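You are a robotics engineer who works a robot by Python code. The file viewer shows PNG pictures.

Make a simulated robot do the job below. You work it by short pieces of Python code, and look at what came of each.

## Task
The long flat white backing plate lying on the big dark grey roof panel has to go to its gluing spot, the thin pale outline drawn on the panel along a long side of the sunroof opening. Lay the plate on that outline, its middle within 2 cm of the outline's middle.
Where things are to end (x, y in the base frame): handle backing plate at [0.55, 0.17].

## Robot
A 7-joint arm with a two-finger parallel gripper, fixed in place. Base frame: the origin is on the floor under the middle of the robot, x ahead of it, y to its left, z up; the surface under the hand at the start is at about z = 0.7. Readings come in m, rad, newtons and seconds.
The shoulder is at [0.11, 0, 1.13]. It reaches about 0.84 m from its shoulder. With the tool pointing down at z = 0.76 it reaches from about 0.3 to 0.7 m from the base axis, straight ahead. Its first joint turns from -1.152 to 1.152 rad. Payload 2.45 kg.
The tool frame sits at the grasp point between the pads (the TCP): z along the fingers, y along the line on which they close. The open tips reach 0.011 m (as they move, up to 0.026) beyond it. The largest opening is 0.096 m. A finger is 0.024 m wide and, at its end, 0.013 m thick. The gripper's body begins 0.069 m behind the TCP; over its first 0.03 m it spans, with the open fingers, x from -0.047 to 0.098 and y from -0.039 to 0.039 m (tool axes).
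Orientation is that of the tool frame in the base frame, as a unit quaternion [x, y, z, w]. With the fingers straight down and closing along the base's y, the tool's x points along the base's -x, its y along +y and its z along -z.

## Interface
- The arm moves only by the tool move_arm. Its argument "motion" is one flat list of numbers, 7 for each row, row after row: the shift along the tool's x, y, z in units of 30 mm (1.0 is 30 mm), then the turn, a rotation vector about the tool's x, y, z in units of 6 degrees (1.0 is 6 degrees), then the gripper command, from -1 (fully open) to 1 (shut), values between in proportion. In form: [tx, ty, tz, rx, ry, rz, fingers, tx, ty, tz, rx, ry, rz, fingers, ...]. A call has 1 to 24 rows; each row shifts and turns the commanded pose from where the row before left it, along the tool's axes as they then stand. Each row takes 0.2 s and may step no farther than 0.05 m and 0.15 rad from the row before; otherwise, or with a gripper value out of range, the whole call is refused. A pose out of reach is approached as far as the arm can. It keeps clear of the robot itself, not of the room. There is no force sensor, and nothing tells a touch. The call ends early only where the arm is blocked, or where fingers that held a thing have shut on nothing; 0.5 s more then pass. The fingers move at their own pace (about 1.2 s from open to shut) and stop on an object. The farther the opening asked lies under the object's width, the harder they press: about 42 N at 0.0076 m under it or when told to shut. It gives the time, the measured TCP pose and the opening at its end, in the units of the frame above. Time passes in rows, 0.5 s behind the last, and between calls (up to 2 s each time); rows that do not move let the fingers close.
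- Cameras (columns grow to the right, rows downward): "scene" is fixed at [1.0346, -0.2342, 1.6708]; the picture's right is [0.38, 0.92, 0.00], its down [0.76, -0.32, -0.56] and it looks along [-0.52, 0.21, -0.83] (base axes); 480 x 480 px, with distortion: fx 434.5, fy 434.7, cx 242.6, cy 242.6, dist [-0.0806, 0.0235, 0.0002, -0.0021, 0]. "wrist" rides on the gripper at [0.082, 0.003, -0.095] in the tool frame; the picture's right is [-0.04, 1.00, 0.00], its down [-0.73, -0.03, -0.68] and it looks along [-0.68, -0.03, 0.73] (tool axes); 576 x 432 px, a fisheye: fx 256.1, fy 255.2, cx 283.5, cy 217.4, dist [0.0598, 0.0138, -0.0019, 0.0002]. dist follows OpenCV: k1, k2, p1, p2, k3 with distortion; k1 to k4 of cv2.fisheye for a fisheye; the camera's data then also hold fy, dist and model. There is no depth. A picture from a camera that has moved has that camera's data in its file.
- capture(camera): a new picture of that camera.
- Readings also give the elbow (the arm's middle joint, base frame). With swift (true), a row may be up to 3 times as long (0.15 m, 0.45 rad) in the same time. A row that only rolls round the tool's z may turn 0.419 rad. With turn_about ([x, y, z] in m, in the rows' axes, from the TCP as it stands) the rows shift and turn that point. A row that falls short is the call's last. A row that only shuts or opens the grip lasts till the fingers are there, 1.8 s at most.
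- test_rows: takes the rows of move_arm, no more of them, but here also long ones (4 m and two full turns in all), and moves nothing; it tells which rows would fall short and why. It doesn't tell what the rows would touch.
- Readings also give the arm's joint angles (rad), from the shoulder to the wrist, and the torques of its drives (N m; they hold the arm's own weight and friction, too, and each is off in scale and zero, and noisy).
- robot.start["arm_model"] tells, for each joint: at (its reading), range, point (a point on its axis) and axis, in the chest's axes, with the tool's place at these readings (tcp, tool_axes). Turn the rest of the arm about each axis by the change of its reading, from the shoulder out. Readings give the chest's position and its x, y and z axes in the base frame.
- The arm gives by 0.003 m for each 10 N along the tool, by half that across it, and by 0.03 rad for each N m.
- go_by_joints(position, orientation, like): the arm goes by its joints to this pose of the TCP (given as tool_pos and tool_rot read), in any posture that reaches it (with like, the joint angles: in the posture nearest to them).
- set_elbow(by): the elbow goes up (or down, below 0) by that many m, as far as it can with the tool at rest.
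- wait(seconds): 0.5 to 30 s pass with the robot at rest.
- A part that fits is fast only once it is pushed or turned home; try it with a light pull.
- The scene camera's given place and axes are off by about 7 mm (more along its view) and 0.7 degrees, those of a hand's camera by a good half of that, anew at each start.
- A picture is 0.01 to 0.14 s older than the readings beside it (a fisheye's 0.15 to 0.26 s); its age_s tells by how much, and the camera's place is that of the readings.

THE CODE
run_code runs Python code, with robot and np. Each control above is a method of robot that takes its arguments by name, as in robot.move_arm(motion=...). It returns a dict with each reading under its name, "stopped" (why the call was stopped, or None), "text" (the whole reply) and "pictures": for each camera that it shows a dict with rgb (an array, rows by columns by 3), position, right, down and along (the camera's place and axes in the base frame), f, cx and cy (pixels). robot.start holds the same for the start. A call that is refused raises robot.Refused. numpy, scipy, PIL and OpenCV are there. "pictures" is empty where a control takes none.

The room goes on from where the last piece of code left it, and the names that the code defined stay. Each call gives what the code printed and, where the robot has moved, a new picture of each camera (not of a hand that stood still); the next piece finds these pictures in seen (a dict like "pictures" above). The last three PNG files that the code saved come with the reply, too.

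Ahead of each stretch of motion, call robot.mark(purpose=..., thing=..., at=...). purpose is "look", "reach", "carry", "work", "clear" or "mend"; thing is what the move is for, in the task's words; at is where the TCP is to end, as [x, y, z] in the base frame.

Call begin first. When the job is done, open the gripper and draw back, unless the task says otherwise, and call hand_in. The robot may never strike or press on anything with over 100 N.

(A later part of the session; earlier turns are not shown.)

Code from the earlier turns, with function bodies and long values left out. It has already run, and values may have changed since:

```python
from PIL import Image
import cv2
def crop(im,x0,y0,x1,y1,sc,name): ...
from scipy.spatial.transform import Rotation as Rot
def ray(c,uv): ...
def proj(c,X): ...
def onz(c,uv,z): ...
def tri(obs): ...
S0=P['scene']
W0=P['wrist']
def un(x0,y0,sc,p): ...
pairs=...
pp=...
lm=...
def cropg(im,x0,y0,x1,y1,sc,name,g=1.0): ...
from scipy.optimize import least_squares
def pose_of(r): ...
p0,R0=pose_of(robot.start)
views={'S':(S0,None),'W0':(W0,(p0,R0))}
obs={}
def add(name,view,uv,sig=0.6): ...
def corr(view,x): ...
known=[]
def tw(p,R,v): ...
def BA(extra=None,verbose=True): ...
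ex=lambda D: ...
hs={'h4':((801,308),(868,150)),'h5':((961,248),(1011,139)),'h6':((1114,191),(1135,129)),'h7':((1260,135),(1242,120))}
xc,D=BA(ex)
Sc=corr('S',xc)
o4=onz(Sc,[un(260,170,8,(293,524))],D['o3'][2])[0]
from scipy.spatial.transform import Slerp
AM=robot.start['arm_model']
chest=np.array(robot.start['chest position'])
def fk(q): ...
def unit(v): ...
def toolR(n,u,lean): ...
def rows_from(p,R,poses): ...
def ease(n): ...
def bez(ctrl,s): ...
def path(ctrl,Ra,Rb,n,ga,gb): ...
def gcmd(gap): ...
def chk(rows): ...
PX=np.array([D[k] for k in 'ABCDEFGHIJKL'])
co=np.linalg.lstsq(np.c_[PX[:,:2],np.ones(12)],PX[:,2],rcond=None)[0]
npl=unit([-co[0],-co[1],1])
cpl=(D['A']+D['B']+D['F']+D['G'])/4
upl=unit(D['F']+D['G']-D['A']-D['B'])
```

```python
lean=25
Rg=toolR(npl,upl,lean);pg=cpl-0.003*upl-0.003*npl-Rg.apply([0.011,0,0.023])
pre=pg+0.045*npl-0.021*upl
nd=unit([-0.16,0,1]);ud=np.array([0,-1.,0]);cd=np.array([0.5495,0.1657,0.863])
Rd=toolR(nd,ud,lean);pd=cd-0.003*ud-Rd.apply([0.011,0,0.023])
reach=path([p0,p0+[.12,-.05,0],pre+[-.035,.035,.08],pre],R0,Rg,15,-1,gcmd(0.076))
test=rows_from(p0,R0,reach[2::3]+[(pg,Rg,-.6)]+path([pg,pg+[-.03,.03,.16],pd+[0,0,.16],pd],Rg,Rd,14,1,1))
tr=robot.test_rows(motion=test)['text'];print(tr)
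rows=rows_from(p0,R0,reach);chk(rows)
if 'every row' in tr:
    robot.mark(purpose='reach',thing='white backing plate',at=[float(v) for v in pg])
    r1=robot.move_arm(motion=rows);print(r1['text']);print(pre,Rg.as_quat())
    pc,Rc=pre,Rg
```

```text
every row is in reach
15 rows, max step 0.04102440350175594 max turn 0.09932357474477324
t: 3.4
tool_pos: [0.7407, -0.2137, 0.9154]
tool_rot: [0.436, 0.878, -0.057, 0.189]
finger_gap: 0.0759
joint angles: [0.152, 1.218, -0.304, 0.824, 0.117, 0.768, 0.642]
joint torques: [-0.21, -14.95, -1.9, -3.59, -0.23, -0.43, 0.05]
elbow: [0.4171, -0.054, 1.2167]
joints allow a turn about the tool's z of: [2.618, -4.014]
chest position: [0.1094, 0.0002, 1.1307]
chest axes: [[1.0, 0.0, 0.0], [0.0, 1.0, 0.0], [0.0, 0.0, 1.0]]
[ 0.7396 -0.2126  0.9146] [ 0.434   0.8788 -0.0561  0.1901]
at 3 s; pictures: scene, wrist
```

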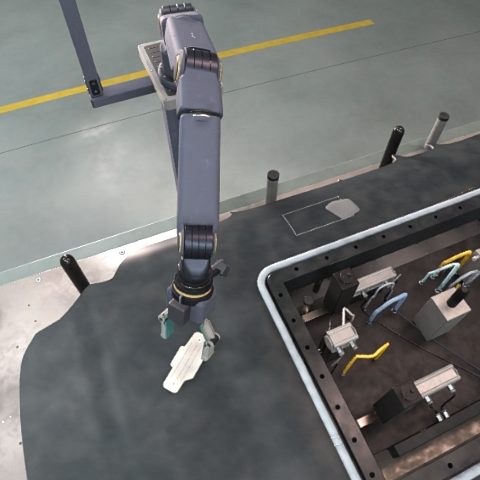

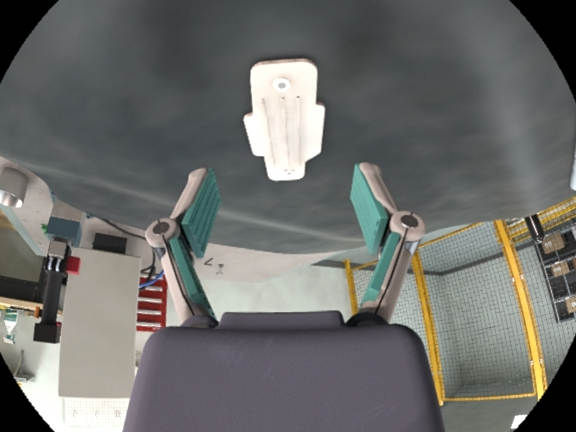

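```python
c1=robot.capture(camera='wrist');print(c1['text']);print(c1.keys())
W1=c1['pictures']['wrist'];S1=seen['scene']
print({a:b for a,b in W1.items() if a!='rgb'})
print({a:b for a,b in seen['wrist'].items() if a!='rgb'})
cropg(W1['rgb'],225,45,345,195,8,'a.png',1.5)
cropg(S1['rgb'],140,290,240,410,9,'b.png',.9)
cropg(W1['rgb'],110,150,470,340,4,'c.png',0.9)
```

```text
taken
dict_keys(['stopped', 'text', 'taken', 'pictures'])
{'position': array([ 0.6717, -0.1237,  0.9706]), 'right': array([0.8086, 0.5828, 0.0802]), 'down': array([ 0.1865, -0.3834,  0.9045]), 'along': array([ 0.558 , -0.7165, -0.4187]), 'f': 256.1, 'cx': 283.5, 'cy': 217.4, 'fy': 255.2, 'dist': array([ 0.0598,  0.0138, -0.0019,  0.0002]), 'model': 'fisheye', 'age_s': 0.182}
{'position': array([ 0.6717, -0.1237,  0.9706]), 'right': array([0.8086, 0.5828, 0.0802]), 'down': array([ 0.1865, -0.3834,  0.9045]), 'along': array([ 0.558 , -0.7165, -0.4187]), 'f': 256.1, 'cx': 283.5, 'cy': 217.4, 'fy': 255.2, 'dist': array([ 0.0598,  0.0138, -0.0019,  0.0002]), 'model': 'fisheye', 'age_s': 0.182}
at 3 s; pictures: a.png, b.png, c.png
```

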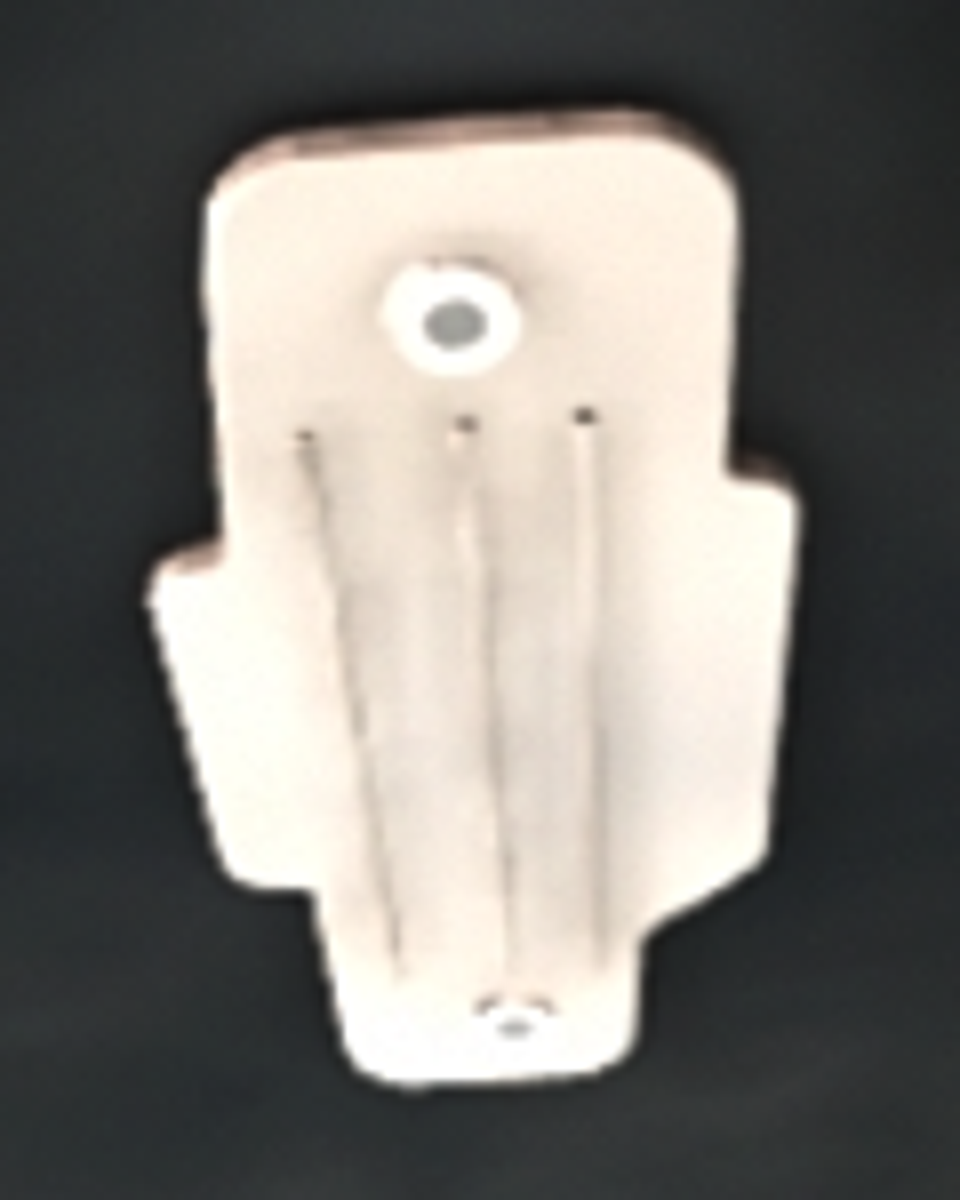

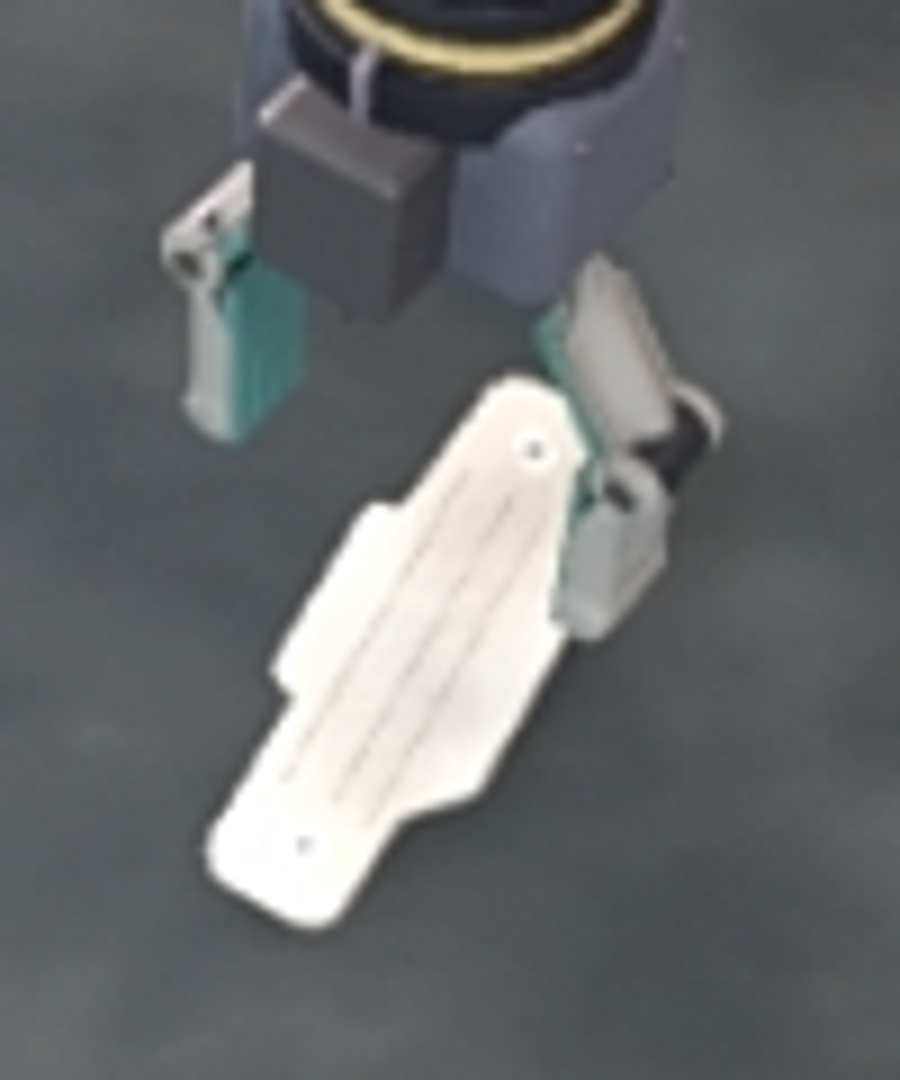

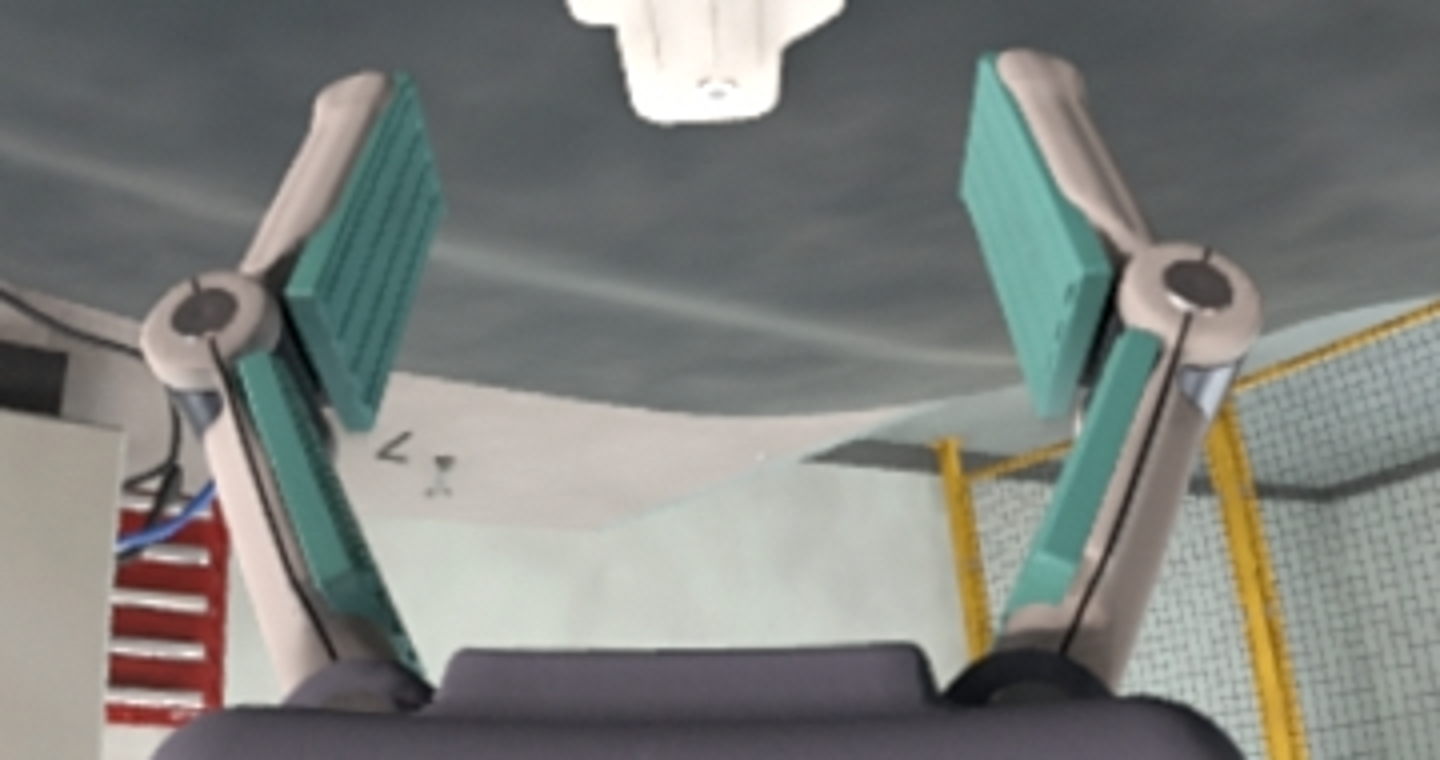

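```python
print(r1['tool_pos'],r1['tool_rot'])
# exact tool pose from camera data (the mount is fixed)
def camR(c): return Rot.from_matrix(np.stack([c['right'],c['down'],c['along']],1))
Rm=R0.inv()*camR(W0);pm=R0.inv().apply(W0['position']-p0)
def tool_from_cam(c):
    R=camR(c)*Rm.inv();return c['position']-R.apply(pm),R
p1,R1=tool_from_cam(W1);print(p1,R1.as_quat(),pm)
views['W1']=(W1,(p1,R1))
u1=lambda p:un(225,45,8,p); us=lambda p:un(140,290,9,p); us0=lambda p:un(140,315,8,p)
add('hn','W1',u1((455,324)),.5);add('hn','S',(np.array(us((533,449)))+us0((475,201)))/2,.25)
add('hf','W1',u1((514,1027)),.5);add('hf','S',(np.array(us((304,844)))+us0((270,551)))/2,.25)
for k,p in {'D':(767,860),'E':(643,937),'K':(314,890),'J':(222,566),'L':(730,476),'C':(796,492),'H':(232,882),'I':(153,583),'A':(232,182),'B':(718,165),'F':(625,1064),'G':(358,1078)}.items():
    add(k,'W1',u1(p),1.0 if k in 'DEKJL' else 2.0)
uc0=lambda p:np.array(un(110,160,4,p));uc1=lambda p:np.array(un(110,150,4,p))
# tool-fixed observations; f=[w, ztip1, xk, yk, dzk]
tobs=[]
def T(view,pose,fn,uv,sg): tobs.append((view,pose,fn,np.array(uv),sg))
for sx,sy,a,b in[(1,-1,(329,70),(411,74)),(-1,-1,(368,205),(445,208)),(1,1,(1068,44),(979,53)),(-1,1,(1038,185),(960,193))]:
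    T('W0',(p0,R0),lambda f,sx=sx,sy=sy:(sx*f[0],sy*.048,.011),uc0(a),1.0)
    T('W1',(p1,R1),lambda f,sx=sx,sy=sy:(sx*f[0],sy*.038,f[1]),uc1(b),1.0)
for sy,a,b in[(-1,(97,327),(204,312)),(1,(1312,296),(1197,284))]:
    T('W0',(p0,R0),lambda f,sy=sy:(f[2],sy*(.048+f[3]),.011-f[4]),uc0(a),.4)
    T('W1',(p1,R1),lambda f,sy=sy:(f[2],sy*(.038+f[3]),f[1]-f[4]),uc1(b),.4)
for sx,sy,a in[(-1,-1,(288,662)),(-1,1,(696,541)),(1,1,(658,470))]:
    T('S',(p0,R0),lambda f,sx=sx,sy=sy:(sx*f[0],sy*.048,.011),un(150,90,9,a),.7)
for sx,sy,a in[(-1,-1,(238,447)),(1,-1,(304,365)),(-1,1,(549,615))]:
    T('S',(p1,R1),lambda f,sx=sx,sy=sy:(sx*f[0],sy*.038,f[1]),us(a),.7)
f0=[.012,.018,.015,.012,.045]
def BA2(extra,show):
    names=[k for k in obs if len(obs[k])>1];nf=12+len(f0)
    X0=np.array([tri([(corr(v,xc),o[0]) for v,o in obs[k].items()])[0] for k in names])
    def res(x):
        X=x[nf:].reshape(-1,3);D=dict(zip(names,X));r=[];f=x[12:nf]
        cs={v:corr(v,x) for v in views}
        for v in views:
            ks=[k for k in names if v in obs[k]]
            if not ks: continue
            pr=proj(cs[v],[D[k] for k in ks])
            r+=list(((pr-np.array([obs[k][v][0] for k in ks]))/np.array([obs[k][v][1] for k in ks])[:,None]).ravel())
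        for v,po,fn,uv,sg in tobs: r+=list((proj(cs[v],tw(*po,fn(f)))[0]-uv)/sg)
        r+=list(x[0:3]/0.008)+list(x[3:6]/0.012)+list(x[6:9]/0.004)+list(x[9:12]/0.007)
        return np.array(r+extra(D))
    so=least_squares(res,np.r_[xc,f0,X0.ravel()],loss='soft_l1',x_scale=0.01)
    x=so.x;D=dict(zip(names,x[nf:].reshape(-1,3)));sd=np.sqrt(np.diag(np.linalg.inv(so.jac.T@so.jac)))
    print('cost',so.cost,'\ncams',x[:12],'\nf',x[12:nf],'\nsd',sd[:nf])
    for i,k in enumerate(names):
        if k in show: print(k,D[k],sd[nf+3*i:nf+3+3*i],{v:round(float(np.linalg.norm(proj(corr(v,x),D[k])[0]-o[0])),1) for v,o in obs[k].items()})
    print([(v,(proj(corr(v,x),tw(*po,fn(x[12:nf])))[0]-uv).round(1).tolist()) for v,po,fn,uv,sg in tobs])
    return x[:12],x[12:nf],D
ex=lambda D:[(D['scr1'][2]-D['scr2'][2])/0.001,(D['scr1'][2]-D['scr3'][2])/0.001]+[(D['h1'][2]-D[k][2])/.001 for k in('k1','k2','h4','h5','h6','h7')]
xc,ff,D=BA2(ex,list('ABCDEFGHIJKL')+['hn','hf','o1','o2','o3','scr1','h1'])
```

```text
[0.7407, -0.2137, 0.9154] [0.436, 0.878, -0.057, 0.189]
[ 0.7404 -0.212   0.9141] [ 0.4355  0.8782 -0.0571  0.1892] [ 0.0818  0.0039 -0.0949]
cost 11.546226171580031 
cams [ 0.0034 -0.0024  0.0006  0.0019 -0.0257 -0.0025  0.0001 -0.0006 -0.0023
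  0.0029 -0.0034  0.0002] 
f [0.0119 0.0189 0.0122 0.0135 0.0454] 
sd [0.004  0.0026 0.0038 0.0029 0.0055 0.002  0.0004 0.0003 0.0006 0.0016
 0.0028 0.0015 0.0002 0.0003 0.0014 0.0011 0.0014]
o1 [0.5161 0.0914 0.8553] [0.001  0.0011 0.0016] {'S': 0.0, 'W0': 0.0}
o2 [0.5159 0.2426 0.8542] [0.0011 0.0018 0.0017] {'S': 0.2, 'W0': 0.1}
o3 [0.5855 0.2424 0.8663] [0.0013 0.0018 0.0018] {'S': 0.4, 'W0': 0.3}
A [ 0.7106 -0.1904  0.848 ] [0.0014 0.0016 0.003 ] {'S': 0.8, 'W0': 0.9, 'W1': 1.0}
B [ 0.7353 -0.17    0.8515] [0.0016 0.0013 0.0029] {'S': 0.4, 'W0': 1.1, 'W1': 0.8}
C [ 0.7615 -0.1898  0.8499] [0.0017 0.0014 0.0023] {'S': 0.3, 'W0': 0.5, 'W1': 0.5}
D [ 0.7935 -0.2274  0.847 ] [0.0018 0.0016 0.0019] {'S': 0.7, 'W0': 1.8, 'W1': 0.4}
E [ 0.7918 -0.2447  0.8463] [0.0016 0.0016 0.0018] {'S': 0.9, 'W0': 1.2, 'W1': 0.2}
F [ 0.8077 -0.2653  0.8448] [0.0019 0.0018 0.0022] {'S': 0.2, 'W0': 0.8, 'W1': 1.0}
G [ 0.7835 -0.2846  0.8427] [0.0018 0.0019 0.0023] {'S': 0.4, 'W0': 0.3, 'W1': 0.8}
H [ 0.7519 -0.2595  0.8446] [0.0016 0.0018 0.0022] {'S': 0.1, 'W0': 0.1, 'W1': 0.2}
I [ 0.7253 -0.2272  0.846 ] [0.0014 0.0017 0.0023] {'S': 0.2, 'W0': 0.4, 'W1': 0.4}
J [ 0.7287 -0.2216  0.8475] [0.0011 0.0016 0.0022] {'S': 0.2, 'W0': 1.1, 'W1': 0.2}
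K [ 0.7597 -0.2571  0.8445] [0.0013 0.0017 0.0019] {'S': 0.2, 'W0': 0.9, 'W1': 0.2}
L [ 0.7554 -0.1911  0.8504] [0.0015 0.0012 0.0022] {'S': 0.4, 'W0': 0.7, 'W1': 0.2}
scr1 [ 0.367  -0.2902  0.6986] [0.0014 0.0015 0.0026] {'S': 0.1, 'W0': 0.1}
h1 [0.6689 0.0484 0.878 ] [0.001  0.0008 0.0012] {'S': 0.1, 'W0': 0.1}
hn [ 0.729  -0.1906  0.8515] [0.0005 0.0006 0.0011] {'W1': 0.2, 'S': 0.2}
hf [ 0.79   -0.2644  0.8461] [0.0007 0.0008 0.001 ] {'W1': 0.2, 'S': 0.1}
[('W0', [-0.3, -0.1]), ('W1', [0.6, -0.4]), ('W0', [0.8, 0.0]), ('W1', [0.5, 0.0]), ('W0', [0.1, 0.3]), ('W1', [0.4, 0.1]), ('W0', [-0.1, 0.2]), ('W1', [-0.1, -0.1]), ('W0', [-0.1, 0.1]), ('W1', [-0.0, -0.0]), ('W0', [-0.2, -0.1]), ('W1', [0.0, 0.1]), ('S', [0.2, -0.4]), ('S', [0.1, -0.1]), ('S', [0.1, 0.1]), ('S', [0.2, -0.4]), ('S', [0.5, 1.0]), ('S', [0.0, -0.1])]
at 3 s; pictures: none, as the robot has not moved
```

```python
from scipy.ndimage import map_coordinates,gaussian_filter1d
def edgepts(im,a,b,n=15,hw=3.,ch=1):
    a=np.array(a);b=np.array(b);t=unit(b-a);nn=np.array([-t[1],t[0]]);out=[]
    g=im[...,ch].astype(float);ss=np.arange(-hw,hw+.01,.1)
    for l in np.linspace(0,1,n):
        c=a+(b-a)*l;q=c+ss[:,None]*nn
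        v=map_coordinates(g,[q[:,1],q[:,0]],order=3);d=np.abs(gaussian_filter1d(v,4,order=1,mode='nearest'))
        out.append(c+ss[np.argmax(d)]*nn)
    return np.array(out)
E1={'near':((310,158),(620,136)),'far':((400,1087),(590,1078)),'l1':((206,250),(221,520)),'l2':((318,910),(342,1030)),'r1':((739,230),(731,440)),'r2':((643,955),(638,1030)),'lw':((155,630),(217,850)),'rw':((799,530),(771,830))}
EP={k:edgepts(W1['rgb'],u1(a),u1(b),hw=2.0) for k,(a,b) in E1.items()}
ES={'near':((475,135),(550,173)),'far':((198,588),(268,623)),'l1':((432,148),(368,235)),'l2':((252,435),(193,528)),'r1':((560,222),(520,287)),'r2':((348,540),(305,610)),'lw':((318,262),(248,378)),'rw':((520,342),(435,490))}
EPS={k:edgepts(S0['rgb'],us0(a),us0(b),n=8,hw=2.0) for k,(a,b) in ES.items()}
Wc1=corr('W1',xc);Sc=corr('S',xc)
def onpl(c,uv,p,n):
    d=ray(c,uv);t=((p-c['position'])@n)/(d@n);return c['position']+d*t[:,None]
ks=list(E1)
def plate(x):
    R=Rot.from_euler('ZYX',x[1:4]);return np.array([.759,-.227,x[0]]),R
def rs(x):
    p,R=plate(x);n=R.apply([0,0,1]);r=[]
    for i,k in enumerate(ks):
        ax=0 if i<2 else 1
        L=R.inv().apply(onpl(Wc1,EP[k],p,n)-p);r+=list((L[:,ax]-x[4+i])/.0002)
        L=R.inv().apply(onpl(Sc,EPS[k],p,n)-p);r+=list((L[:,ax]-x[4+i]-x[12+ax]-x[14]*np.sign(x[4+i]))/.0005)
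    r+=[x[12]/.0005,x[13]/.0005]
    return r
so=least_squares(rs,[.847,np.radians(-51),.05,.07,-.06,.06,-.018,-.018,.018,.018,-.026,.026,0,0,0],x_scale=.01)
x=so.x;print(so.cost,x,np.degrees(x[1:4]),np.sqrt(np.diag(np.linalg.inv(so.jac.T@so.jac))))
ppl,Rpl=plate(x);xpl=x;print(Rpl.as_matrix())
for k in list('CDHIJKLE')+['hn','hf']: print(k,Rpl.inv().apply(D[k]-ppl))
gx,gy=np.meshgrid(np.arange(-.04,.04,.00015),np.arange(-.075,.075,.00015))
X=ppl+Rpl.apply(np.c_[gy.ravel(),gx.ravel(),0*gx.ravel()])
ims=[]
for c in(Wc1,Sc):
    uv=proj(c,X).astype(np.float32).reshape(*gx.shape,2);ims.append(cv2.remap(c['rgb'],uv[...,0],uv[...,1],cv2.INTER_CUBIC))
Image.fromarray(np.hstack(ims)).save('a.png')
print(W1['rgb'][54:68,280:284].mean(1).round())
print(W1['rgb'][108:120,248:251].mean(1).round())
for t in(0,.003,.004,.005): print(t,proj(Wc1,ppl+Rpl.apply([x[4],0,-t])))
```

```text
161.26957371700607 [ 0.8476 -0.897   0.0535  0.0334 -0.0615  0.0621 -0.0184 -0.0182  0.0191
  0.0144 -0.0266  0.0258  0.0004  0.0003  0.0005] [-51.3941   3.0633   1.9155] [0.0004 0.0023 0.0022 0.0044 0.0003 0.0005 0.0001 0.0001 0.0001 0.0001
 0.0001 0.0001 0.0005 0.0001 0.0001]
[[ 0.6231  0.7821  0.0072]
 [-0.7803  0.6222 -0.0626]
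 [-0.0534  0.0334  0.998 ]]
C [-0.0275  0.0252 -0.    ]
D [ 0.0219  0.0267 -0.0003]
H [ 0.0211 -0.0258 -0.001 ]
I [-0.0208 -0.0266 -0.0018]
J [-0.0231 -0.0204 -0.0006]
K [ 0.0241 -0.0183 -0.0012]
L [-0.0305  0.0196  0.0006]
E [0.0343 0.0146 0.0001]
hn [-0.0474 -0.0007  0.0015]
hf [0.0486 0.0009 0.0011]
[[ 76.  78.  78.]
 [ 70.  71.  72.]
 [ 62.  63.  63.]
 [ 54.  54.  53.]
 [ 57.  52.  50.]
 [112.  99.  94.]
 [184. 165. 156.]
 [202. 180. 168.]
 [209. 187. 175.]
 [244. 227. 215.]
 [255. 247. 235.]
 [255. 250. 239.]
 [254. 249. 238.]
 [255. 249. 239.]]
[[ 66.  68.  68.]
 [ 64.  66.  66.]
 [ 63.  63.  63.]
 [ 62.  60.  59.]
 [ 86.  78.  75.]
 [142. 128. 120.]
 [191. 172. 161.]
 [208. 189. 177.]
 [240. 226. 217.]
 [255. 255. 250.]
 [255. 255. 252.]
 [255. 255. 252.]]
0 [[281.013   62.6953]]
0.003 [[280.7768  59.4988]]
0.004 [[280.6996  58.4554]]
0.005 [[280.6231  57.4228]]
at 3 s; pictures: a.png
```

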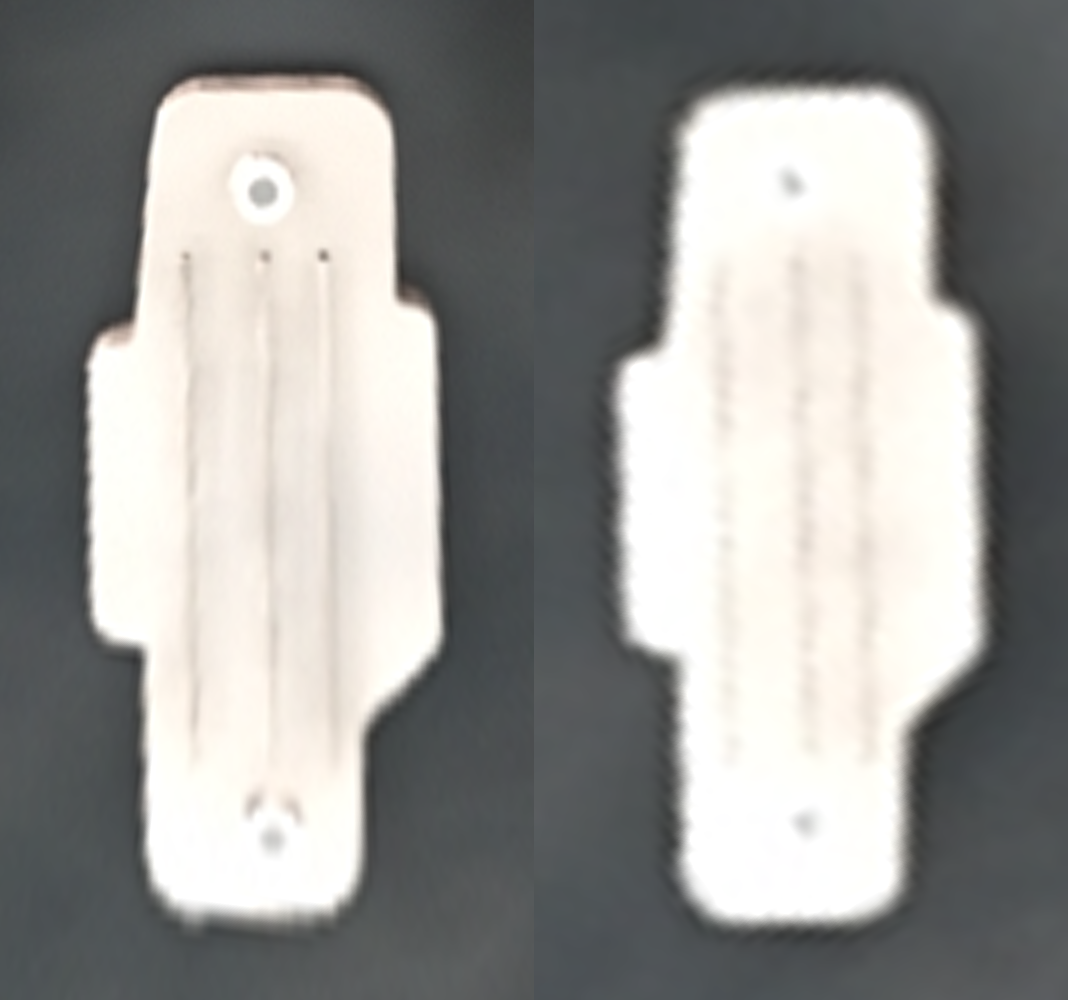

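```python
ribs=np.array([u1((304,436)),u1((464,424)),u1((585,415))])
def rs2(x,free):
    p,R=plate(x);n=R.apply([0,0,1]);r=[]
    for i,k in enumerate(ks):
        ax=0 if i<2 else 1;sl=x[15+i]
        L=R.inv().apply(onpl(Wc1,EP[k],p,n)-p);r+=list((L[:,ax]-x[4+i]-sl*L[:,1-ax])/(.0004 if k=='far' else .0002))
        e=np.zeros(3);e[ax]=np.sign(x[4+i]);vis=R.apply(e)@(Sc['position']-p)>0
        L=R.inv().apply(onpl(Sc,EPS[k],p-n*(.002 if vis else 0),n)-p);r+=list((L[:,ax]-x[4+i]-sl*L[:,1-ax]-x[12+ax]-x[14]*np.sign(x[4+i]))/.0005)
        r.append(sl/(1 if k in free else .002))
    r+=[x[12]/.0005,x[13]/.0005]
    return r
for free in(['l1','l2','r1','r2','near','far'],['l1','l2','r1','r2']):
    so=least_squares(rs2,np.r_[xpl,np.zeros(8)],x_scale=.01,args=(free,))
    x=so.x;sd=np.sqrt(np.diag(np.linalg.inv(so.jac.T@so.jac)));print(so.cost,x,np.degrees(x[1:4]),sd[0],np.degrees(sd[1:4]))
    ppl,Rpl=plate(x)
    print(Rpl.inv().apply(onpl(Wc1,ribs,ppl,Rpl.apply([0,0,1]))-ppl))
print(Rpl.as_matrix())
for k in list('CDHIJKLE')+['hn','hf']: print(k,Rpl.inv().apply(D[k]-ppl))
```

```text
24.27875390743799 [ 0.8477 -0.8808  0.0563  0.0365 -0.0617  0.0623 -0.0221 -0.0188  0.0196
  0.0144 -0.0266  0.0258  0.0004  0.      0.0003  0.0028  0.0126 -0.1031
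 -0.0006 -0.0044 -0.0153 -0.0002  0.0002] [-50.4676   3.2269   2.0935] 0.0003591242223468388 [0.1975 0.1402 0.7855]
[[-0.037  -0.0116 -0.    ]
 [-0.0368  0.0002  0.    ]
 [-0.0369  0.0091  0.    ]]
24.4343255670745 [ 0.8477 -0.881   0.0559  0.0421 -0.0617  0.0622 -0.0221 -0.0189  0.0196
  0.0143 -0.0266  0.0258  0.0004  0.      0.0003 -0.      0.0001 -0.1029
 -0.0004 -0.0043 -0.0151 -0.0002  0.0002] [-50.4781   3.2033   2.4098] 0.0003587668392664281 [0.1893 0.1313 0.4347]
[[-0.0369 -0.0116 -0.    ]
 [-0.0368  0.0002  0.    ]
 [-0.0369  0.0091 -0.    ]]
[[ 0.6354  0.7722  0.0031]
 [-0.7702  0.634  -0.0698]
 [-0.0559  0.042   0.9976]]
C [-0.0271  0.0256 -0.0004]
D [ 0.0223  0.0264 -0.0005]
H [ 0.0207 -0.0262 -0.0008]
I [-0.0212 -0.0263 -0.0018]
J [-0.0234 -0.02   -0.0006]
K [ 0.0238 -0.0187 -0.0011]
L [-0.0301  0.0201  0.0002]
E [0.0346 0.0141 0.    ]
hn [-0.0474  0.0001  0.0012]
hf [0.0486 0.0002 0.0012]
at 3 s; pictures: none, as the robot has not moved
```

```python
def tipz(gap): 
    d=0.0357-(0.096-gap)/2;return 0.011-0.035+np.sqrt(.05**2-d*d)
npl=Rpl.apply([0,0,1]);upl=Rpl.apply([1,0,0]);cpl=ppl+Rpl.apply([0.0002,-0.0004,0])
Rg=toolR(npl,upl,25);pg=cpl-0.004*upl-0.0038*npl-Rg.apply([0.0119,0,tipz(.052)])
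print(pg,np.linalg.norm(pg-Rg.apply([0,0,.2166])-chest))
rows=rows_from(p1,R1,path([p1,pg+0.018*npl-0.003*upl,pg],R1,Rg,7,gcmd(.076),gcmd(.064)));chk(rows)
tr=robot.test_rows(motion=rows)['text'];print(tr)
if 'every row' in tr:
    robot.mark(purpose='reach',thing='white backing plate',at=[float(v) for v in pg])
    r2=robot.move_arm(motion=rows);print(r2['text']);print(pg,Rg.as_quat())
```

```text
[ 0.7567 -0.2264  0.8708] 0.6165594613228982
7 rows, max step 0.010641174067375676 max turn 0.00766885209675117
every row is in reach
t: 5.1
tool_pos: [0.7575, -0.2268, 0.8721]
tool_rot: [0.421, 0.887, -0.06, 0.18]
finger_gap: 0.0646
joint angles: [0.218, 1.445, -0.29, 0.475, 0.115, 0.897, 0.621]
joint torques: [0.29, -15.61, -0.92, -3.77, -0.2, -0.42, -0.03]
elbow: [0.4263, -0.0754, 1.142]
joints allow a turn about the tool's z of: [2.443, -3.84]
chest position: [0.1094, 0.0002, 1.1307]
chest axes: [[1.0, 0.0, 0.0], [0.0, 1.0, 0.0], [0.0, 0.0, 1.0]]
[ 0.7567 -0.2264  0.8708] [ 0.4232  0.8858 -0.0622  0.1797]
at 5 s; pictures: scene, wrist
```

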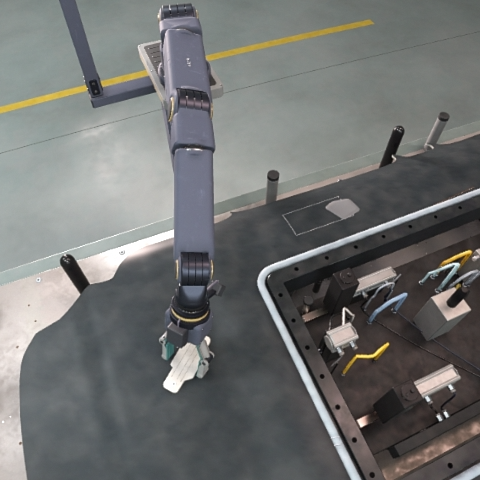

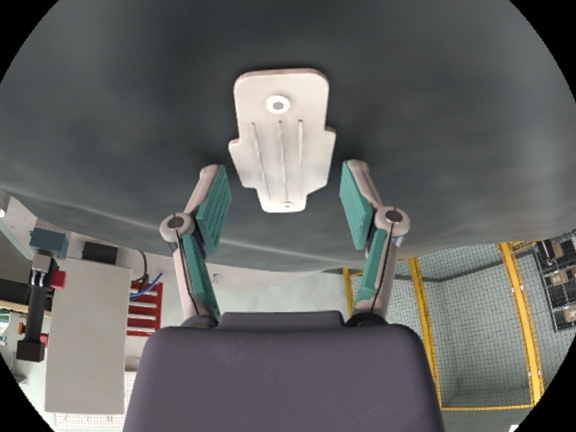

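```python
W2=seen['wrist'];S2=seen['scene'];p2,R2=tool_from_cam(W2);print(p2,R2.as_quat())
views['W2']=(W2,(p2,R2));Wc2=corr('W2',xc)
def blob(im,uv,r=4,ch=1):
    u,v=int(round(uv[0])),int(round(uv[1]));g=im[v-r:v+r+1,u-r-1:u+r+2,ch].astype(float)
    wt=np.clip((g.max()+g.min())/2+10-g,0,None);yy,xx=np.mgrid[v-r:v+r+1,u-r-1:u+r+2]
    return np.array([(wt*xx).sum(),(wt*yy).sum()])/wt.sum()
for k in('hn','hf'): print(k,proj(Wc2,D[k]))
def overlay(c,x0,y0,x1,y1,sc,pts,name):
    im=np.array(Image.fromarray(c['rgb'][y0:y1,x0:x1]).resize(((x1-x0)*sc,(y1-y0)*sc),Image.BICUBIC))
    for uv in proj(c,pts):
        q=((uv-[x0,y0]+.5)*sc-.5).round().astype(int);cv2.circle(im,(int(q[0]),int(q[1])),2,(255,0,0),-1)
    Image.fromarray(im).save(name)
loc=[[-.0617,y,0] for y in(-.01,0,.01)]+[[.0622,y,0] for y in(-.01,0,.008)]+[[a,-.0266,0] for a in(-.015,0,.015)]+[[a,.0258,0] for a in(-.015,0,.015)]+[[-.0369,-.0116,0],[-.0369,.0091,0]]
pts=list(ppl+Rpl.apply(loc))+[D['hn'],D['hf']]+[tw(p2,R2,(sx*.0119,sy*.0322,tipz(.0644))) for sx in(1,-1) for sy in(1,-1)]
overlay(Wc2,190,60,380,225,7,pts,'a.png')
for sy in(1,-1): print(Rpl.inv().apply(tw(p2,R2,(.0119,sy*.0322,tipz(.0644)))-ppl),Rpl.inv().apply(tw(p2,R2,(.0119,sy*.026,tipz(.052)))-ppl))
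cropg(S2['rgb'],140,300,240,410,9,'b.png',.9)
```

```text
[ 0.757  -0.227   0.8717] [ 0.4199  0.8876 -0.0596  0.1798]
hn [[281.3441 103.6918]]
hf [[286.6146 205.8869]]
[-0.0045  0.0317 -0.0007] [-0.0035  0.0255 -0.0028]
[-0.0039 -0.0327 -0.0009] [-0.0031 -0.0265 -0.0029]
at 5 s; pictures: a.png, b.png
```

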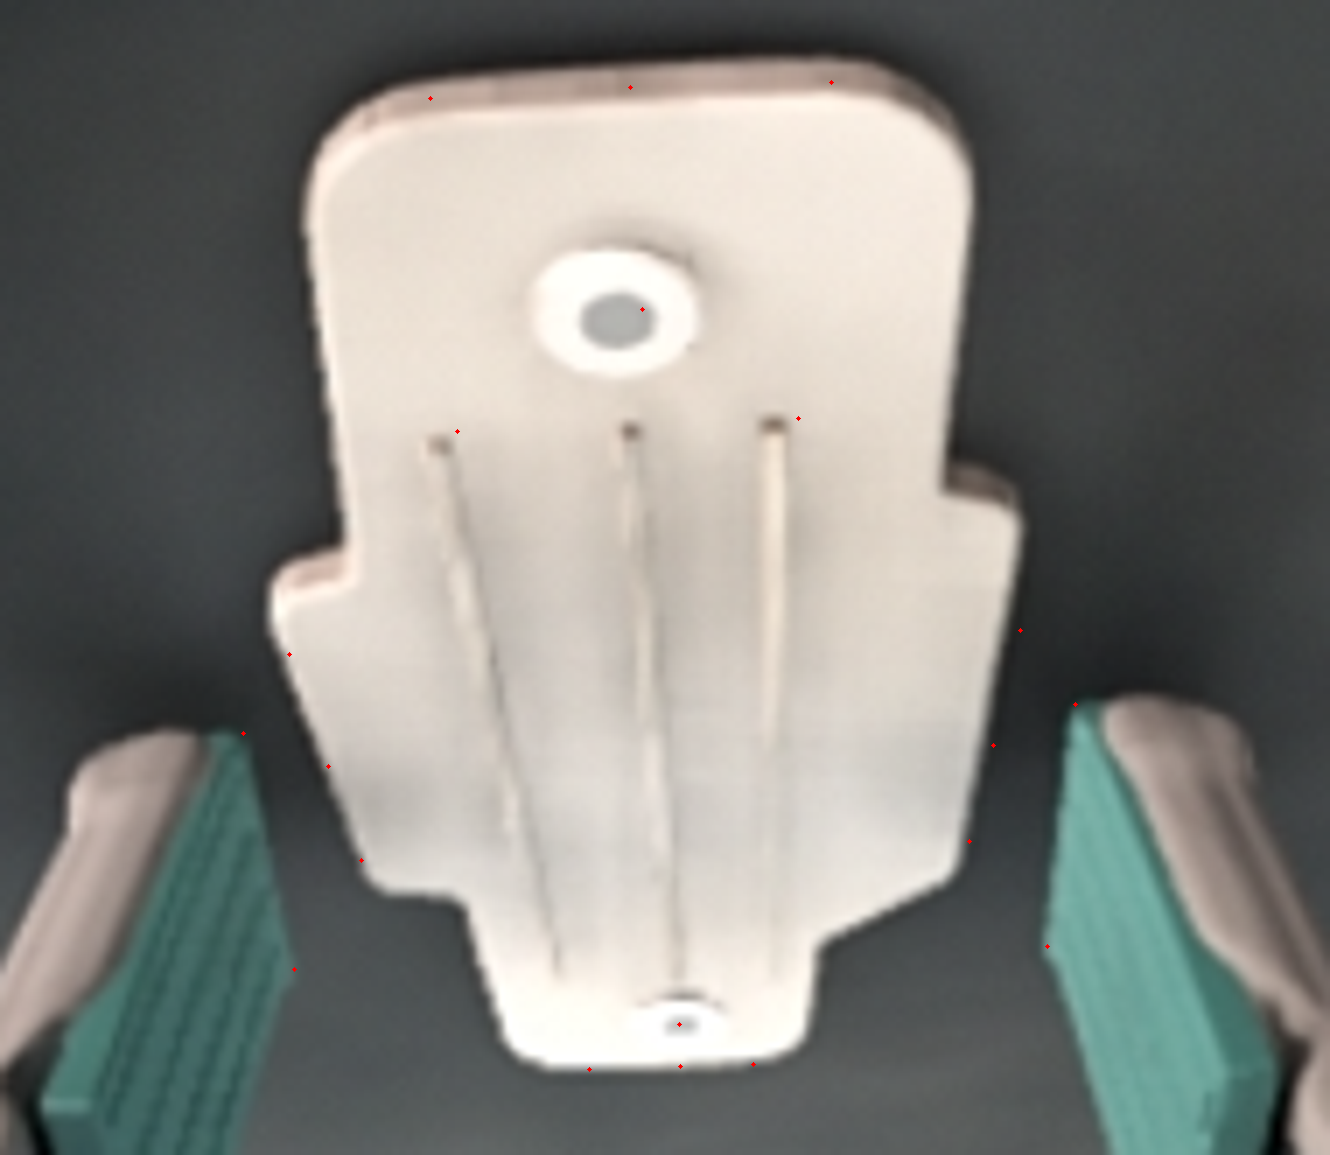

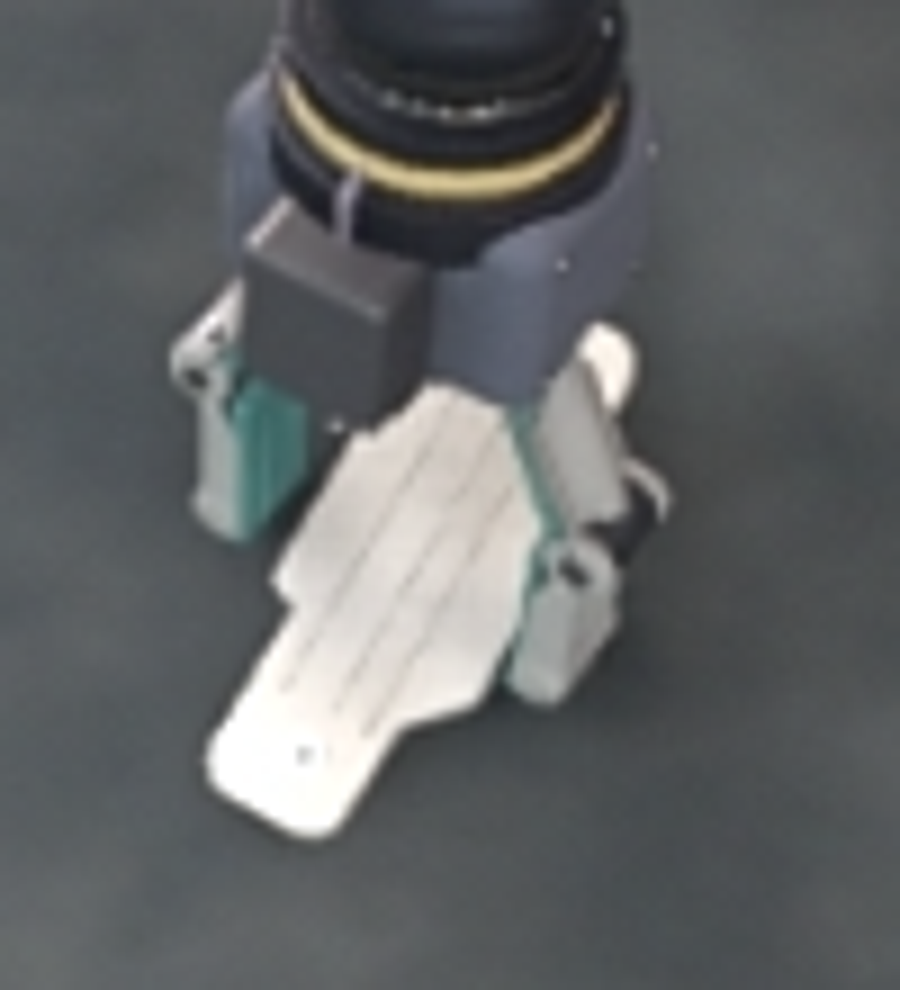

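```python
u2=lambda p:un(190,60,7,p)
feat={'hn':((455,324),(618,321),.0012),'hf':((514,1027),(682,1025),.0012),'ra':((304,436),(439,445),.0004),'rb':((464,424),(630,431),.0004),'rc':((585,415),(774,424),.0004),
'J':((222,566),(351,582),0),'L':((730,476),(945,492),0),'K':((314,890),(466,900),0),'E':((643,937),(819,944),0),'D':((767,860),(957,876),0)}
ML={k:Rpl.inv().apply(onpl(Wc1,[u1(a)],ppl+npl*h,npl)[0]-ppl) for k,(a,b,h) in feat.items()}
def pnp(c,uvs,pinit,Rinit,edges=None):
    kk=list(uvs);M=np.array([ML[k] for k in kk]);U=np.array([uvs[k] for k in kk]);wt=np.array([3. if k[0] in'hr' else 1.2 for k in kk])[:,None]
    def f(x):
        p=pinit+x[:3];R=Rinit*Rot.from_rotvec(x[3:]);r=list(((proj(c,p+R.apply(M))-U)*wt).ravel())
        return r
    so=least_squares(f,np.zeros(6),x_scale=.01);print('pnp cost',so.cost,so.x[:3],np.degrees(so.x[3:]),np.sqrt(np.diag(np.linalg.inv(so.jac.T@so.jac))))
    return pinit+so.x[:3],Rinit*Rot.from_rotvec(so.x[3:])
pp2,Rp2=pnp(Wc2,{k:u2(v[1]) for k,v in feat.items()},ppl,Rpl)
for sy in(1,-1): print(Rp2.inv().apply(tw(p2,R2,(.0119,sy*.0322,tipz(.0644)))-pp2),Rp2.inv().apply(tw(p2,R2,(.0119,sy*.026,tipz(.052)))-pp2))
for t in(0,.003,.0035,.004): print(t,(proj(Wc2,pp2+Rp2.apply([-.0617,0,-t]))-[190,60]+.5)*7-.5)
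print(np.degrees((R2.inv()*toolR(Rp2.apply([0,0,1]),Rp2.apply([1,0,0]),25)).as_rotvec()))
```

```text
pnp cost 0.6965294849349625 [ 0.0006 -0.0016 -0.0009] [-0.6476 -0.089   1.1589] [0.0004 0.0005 0.0005 0.0094 0.0049 0.0025]
[-0.0054  0.0324  0.0004] [-0.0046  0.0262 -0.0017]
[-0.0062 -0.032  -0.0005] [-0.0052 -0.0258 -0.0024]
0 [[595.2975 103.6504]]
0.003 [[594.8479  70.0292]]
0.0035 [[594.7757  64.5716]]
0.004 [[594.7042  59.1545]]
[ 0.4433 -0.203  -0.9592]
at 5 s; pictures: none, as the robot has not moved
```

```python
pt=p2-0.0021*npl
Rt=R2*Rot.from_rotvec(np.radians([0.3,0,-0.5]))
rows=rows_from(p2,R2,[(pt,Rt,gcmd(.060)),(pt,Rt,gcmd(.046)),(pt,Rt,gcmd(.046))])
rows=[0. if abs(v)<1e-9 else v for v in rows]
robot.mark(purpose='reach',thing='white backing plate',at=[float(v) for v in pt])
r3=robot.move_arm(motion=rows);print(r3['text'])
```

```text
t: 6.7
tool_pos: [0.7586, -0.225, 0.8731]
tool_rot: [0.42, 0.887, -0.063, 0.181]
finger_gap: 0.0527
joint angles: [0.216, 1.454, -0.295, 0.454, 0.112, 0.911, 0.628]
joint torques: [0.06, -11.92, -0.66, -3.04, -0.04, -0.1, -0.03]
elbow: [0.4196, -0.0751, 1.1392]
joints allow a turn about the tool's z of: [2.443, -3.84]
chest position: [0.1093, 0.0002, 1.1307]
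chest axes: [[1.0, 0.0, 0.0001], [0.0, 1.0, 0.0], [-0.0001, 0.0, 1.0]]
at 7 s; pictures: scene, wrist
```

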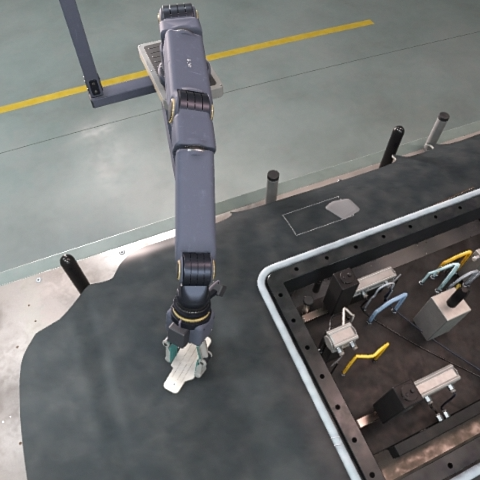

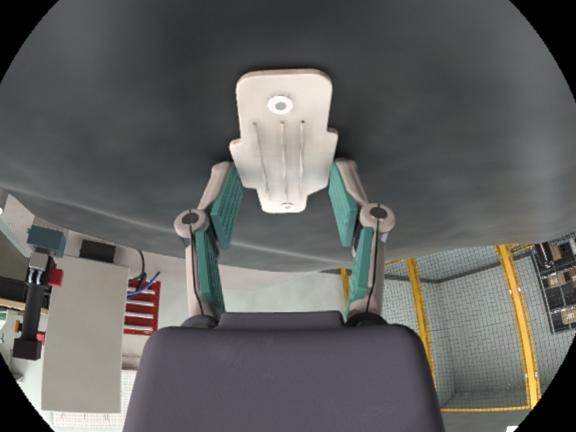

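```python
W3=robot.capture(camera='wrist')['pictures']['wrist'];p3,R3=tool_from_cam(W3);print(p3,R3.as_quat())
views['W3']=(W3,(p3,R3));Wc3=corr('W3',xc)
def track(A,B,uvs):
    kk=list(uvs);p=np.array([uvs[k] for k in kk],np.float32).reshape(-1,1,2)
    q,st,er=cv2.calcOpticalFlowPyrLK(cv2.cvtColor(A,cv2.COLOR_RGB2GRAY),cv2.cvtColor(B,cv2.COLOR_RGB2GRAY),p,None,winSize=(11,11),maxLevel=2)
    return dict(zip(kk,q.reshape(-1,2).astype(float)))
U2={k:u2(v[1]) for k,v in feat.items()};U3=track(W2['rgb'],W3['rgb'],U2);U3.pop('D')
pp3,Rp3=pnp(Wc3,U3,ppl,Rpl)
for sy in(1,-1): print(Rp3.inv().apply(tw(p3,R3,(.0119,sy*.0263,tipz(.0527)))-pp3))
pts=list(pp3+Rp3.apply(loc))+[tw(p3,R3,(sx*.0119,sy*.0263,tipz(.0527))) for sx in(1,-1) for sy in(1,-1)]
overlay(Wc3,170,60,400,255,6,pts,'a.png')
print([(proj(Wc3,tw(p3,R3,(ff[2],sy*(.0263+ff[3]),tipz(.0527)-ff[4])))-[170,60]+.5)*6-.5 for sy in(-1,1)])
cropg(seen['scene']['rgb'],140,300,240,410,9,'b.png',.9)
```

```text
[ 0.7574 -0.2254  0.8714] [ 0.4187  0.888  -0.0623  0.1799]
pnp cost 93949.99886511106 [-0.0424  0.0448  0.0376] [ 42.7159  21.9334 -14.3326] [0.0001 0.0001 0.0001 0.0026 0.0016 0.0014]
[ 0.0666  0.0192 -0.0313]
[ 0.0715 -0.0179  0.0056]
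[array([[116.4217, 953.3387]]), array([[1257.2592,  920.6735]])]
at 7 s; pictures: a.png, b.png
```

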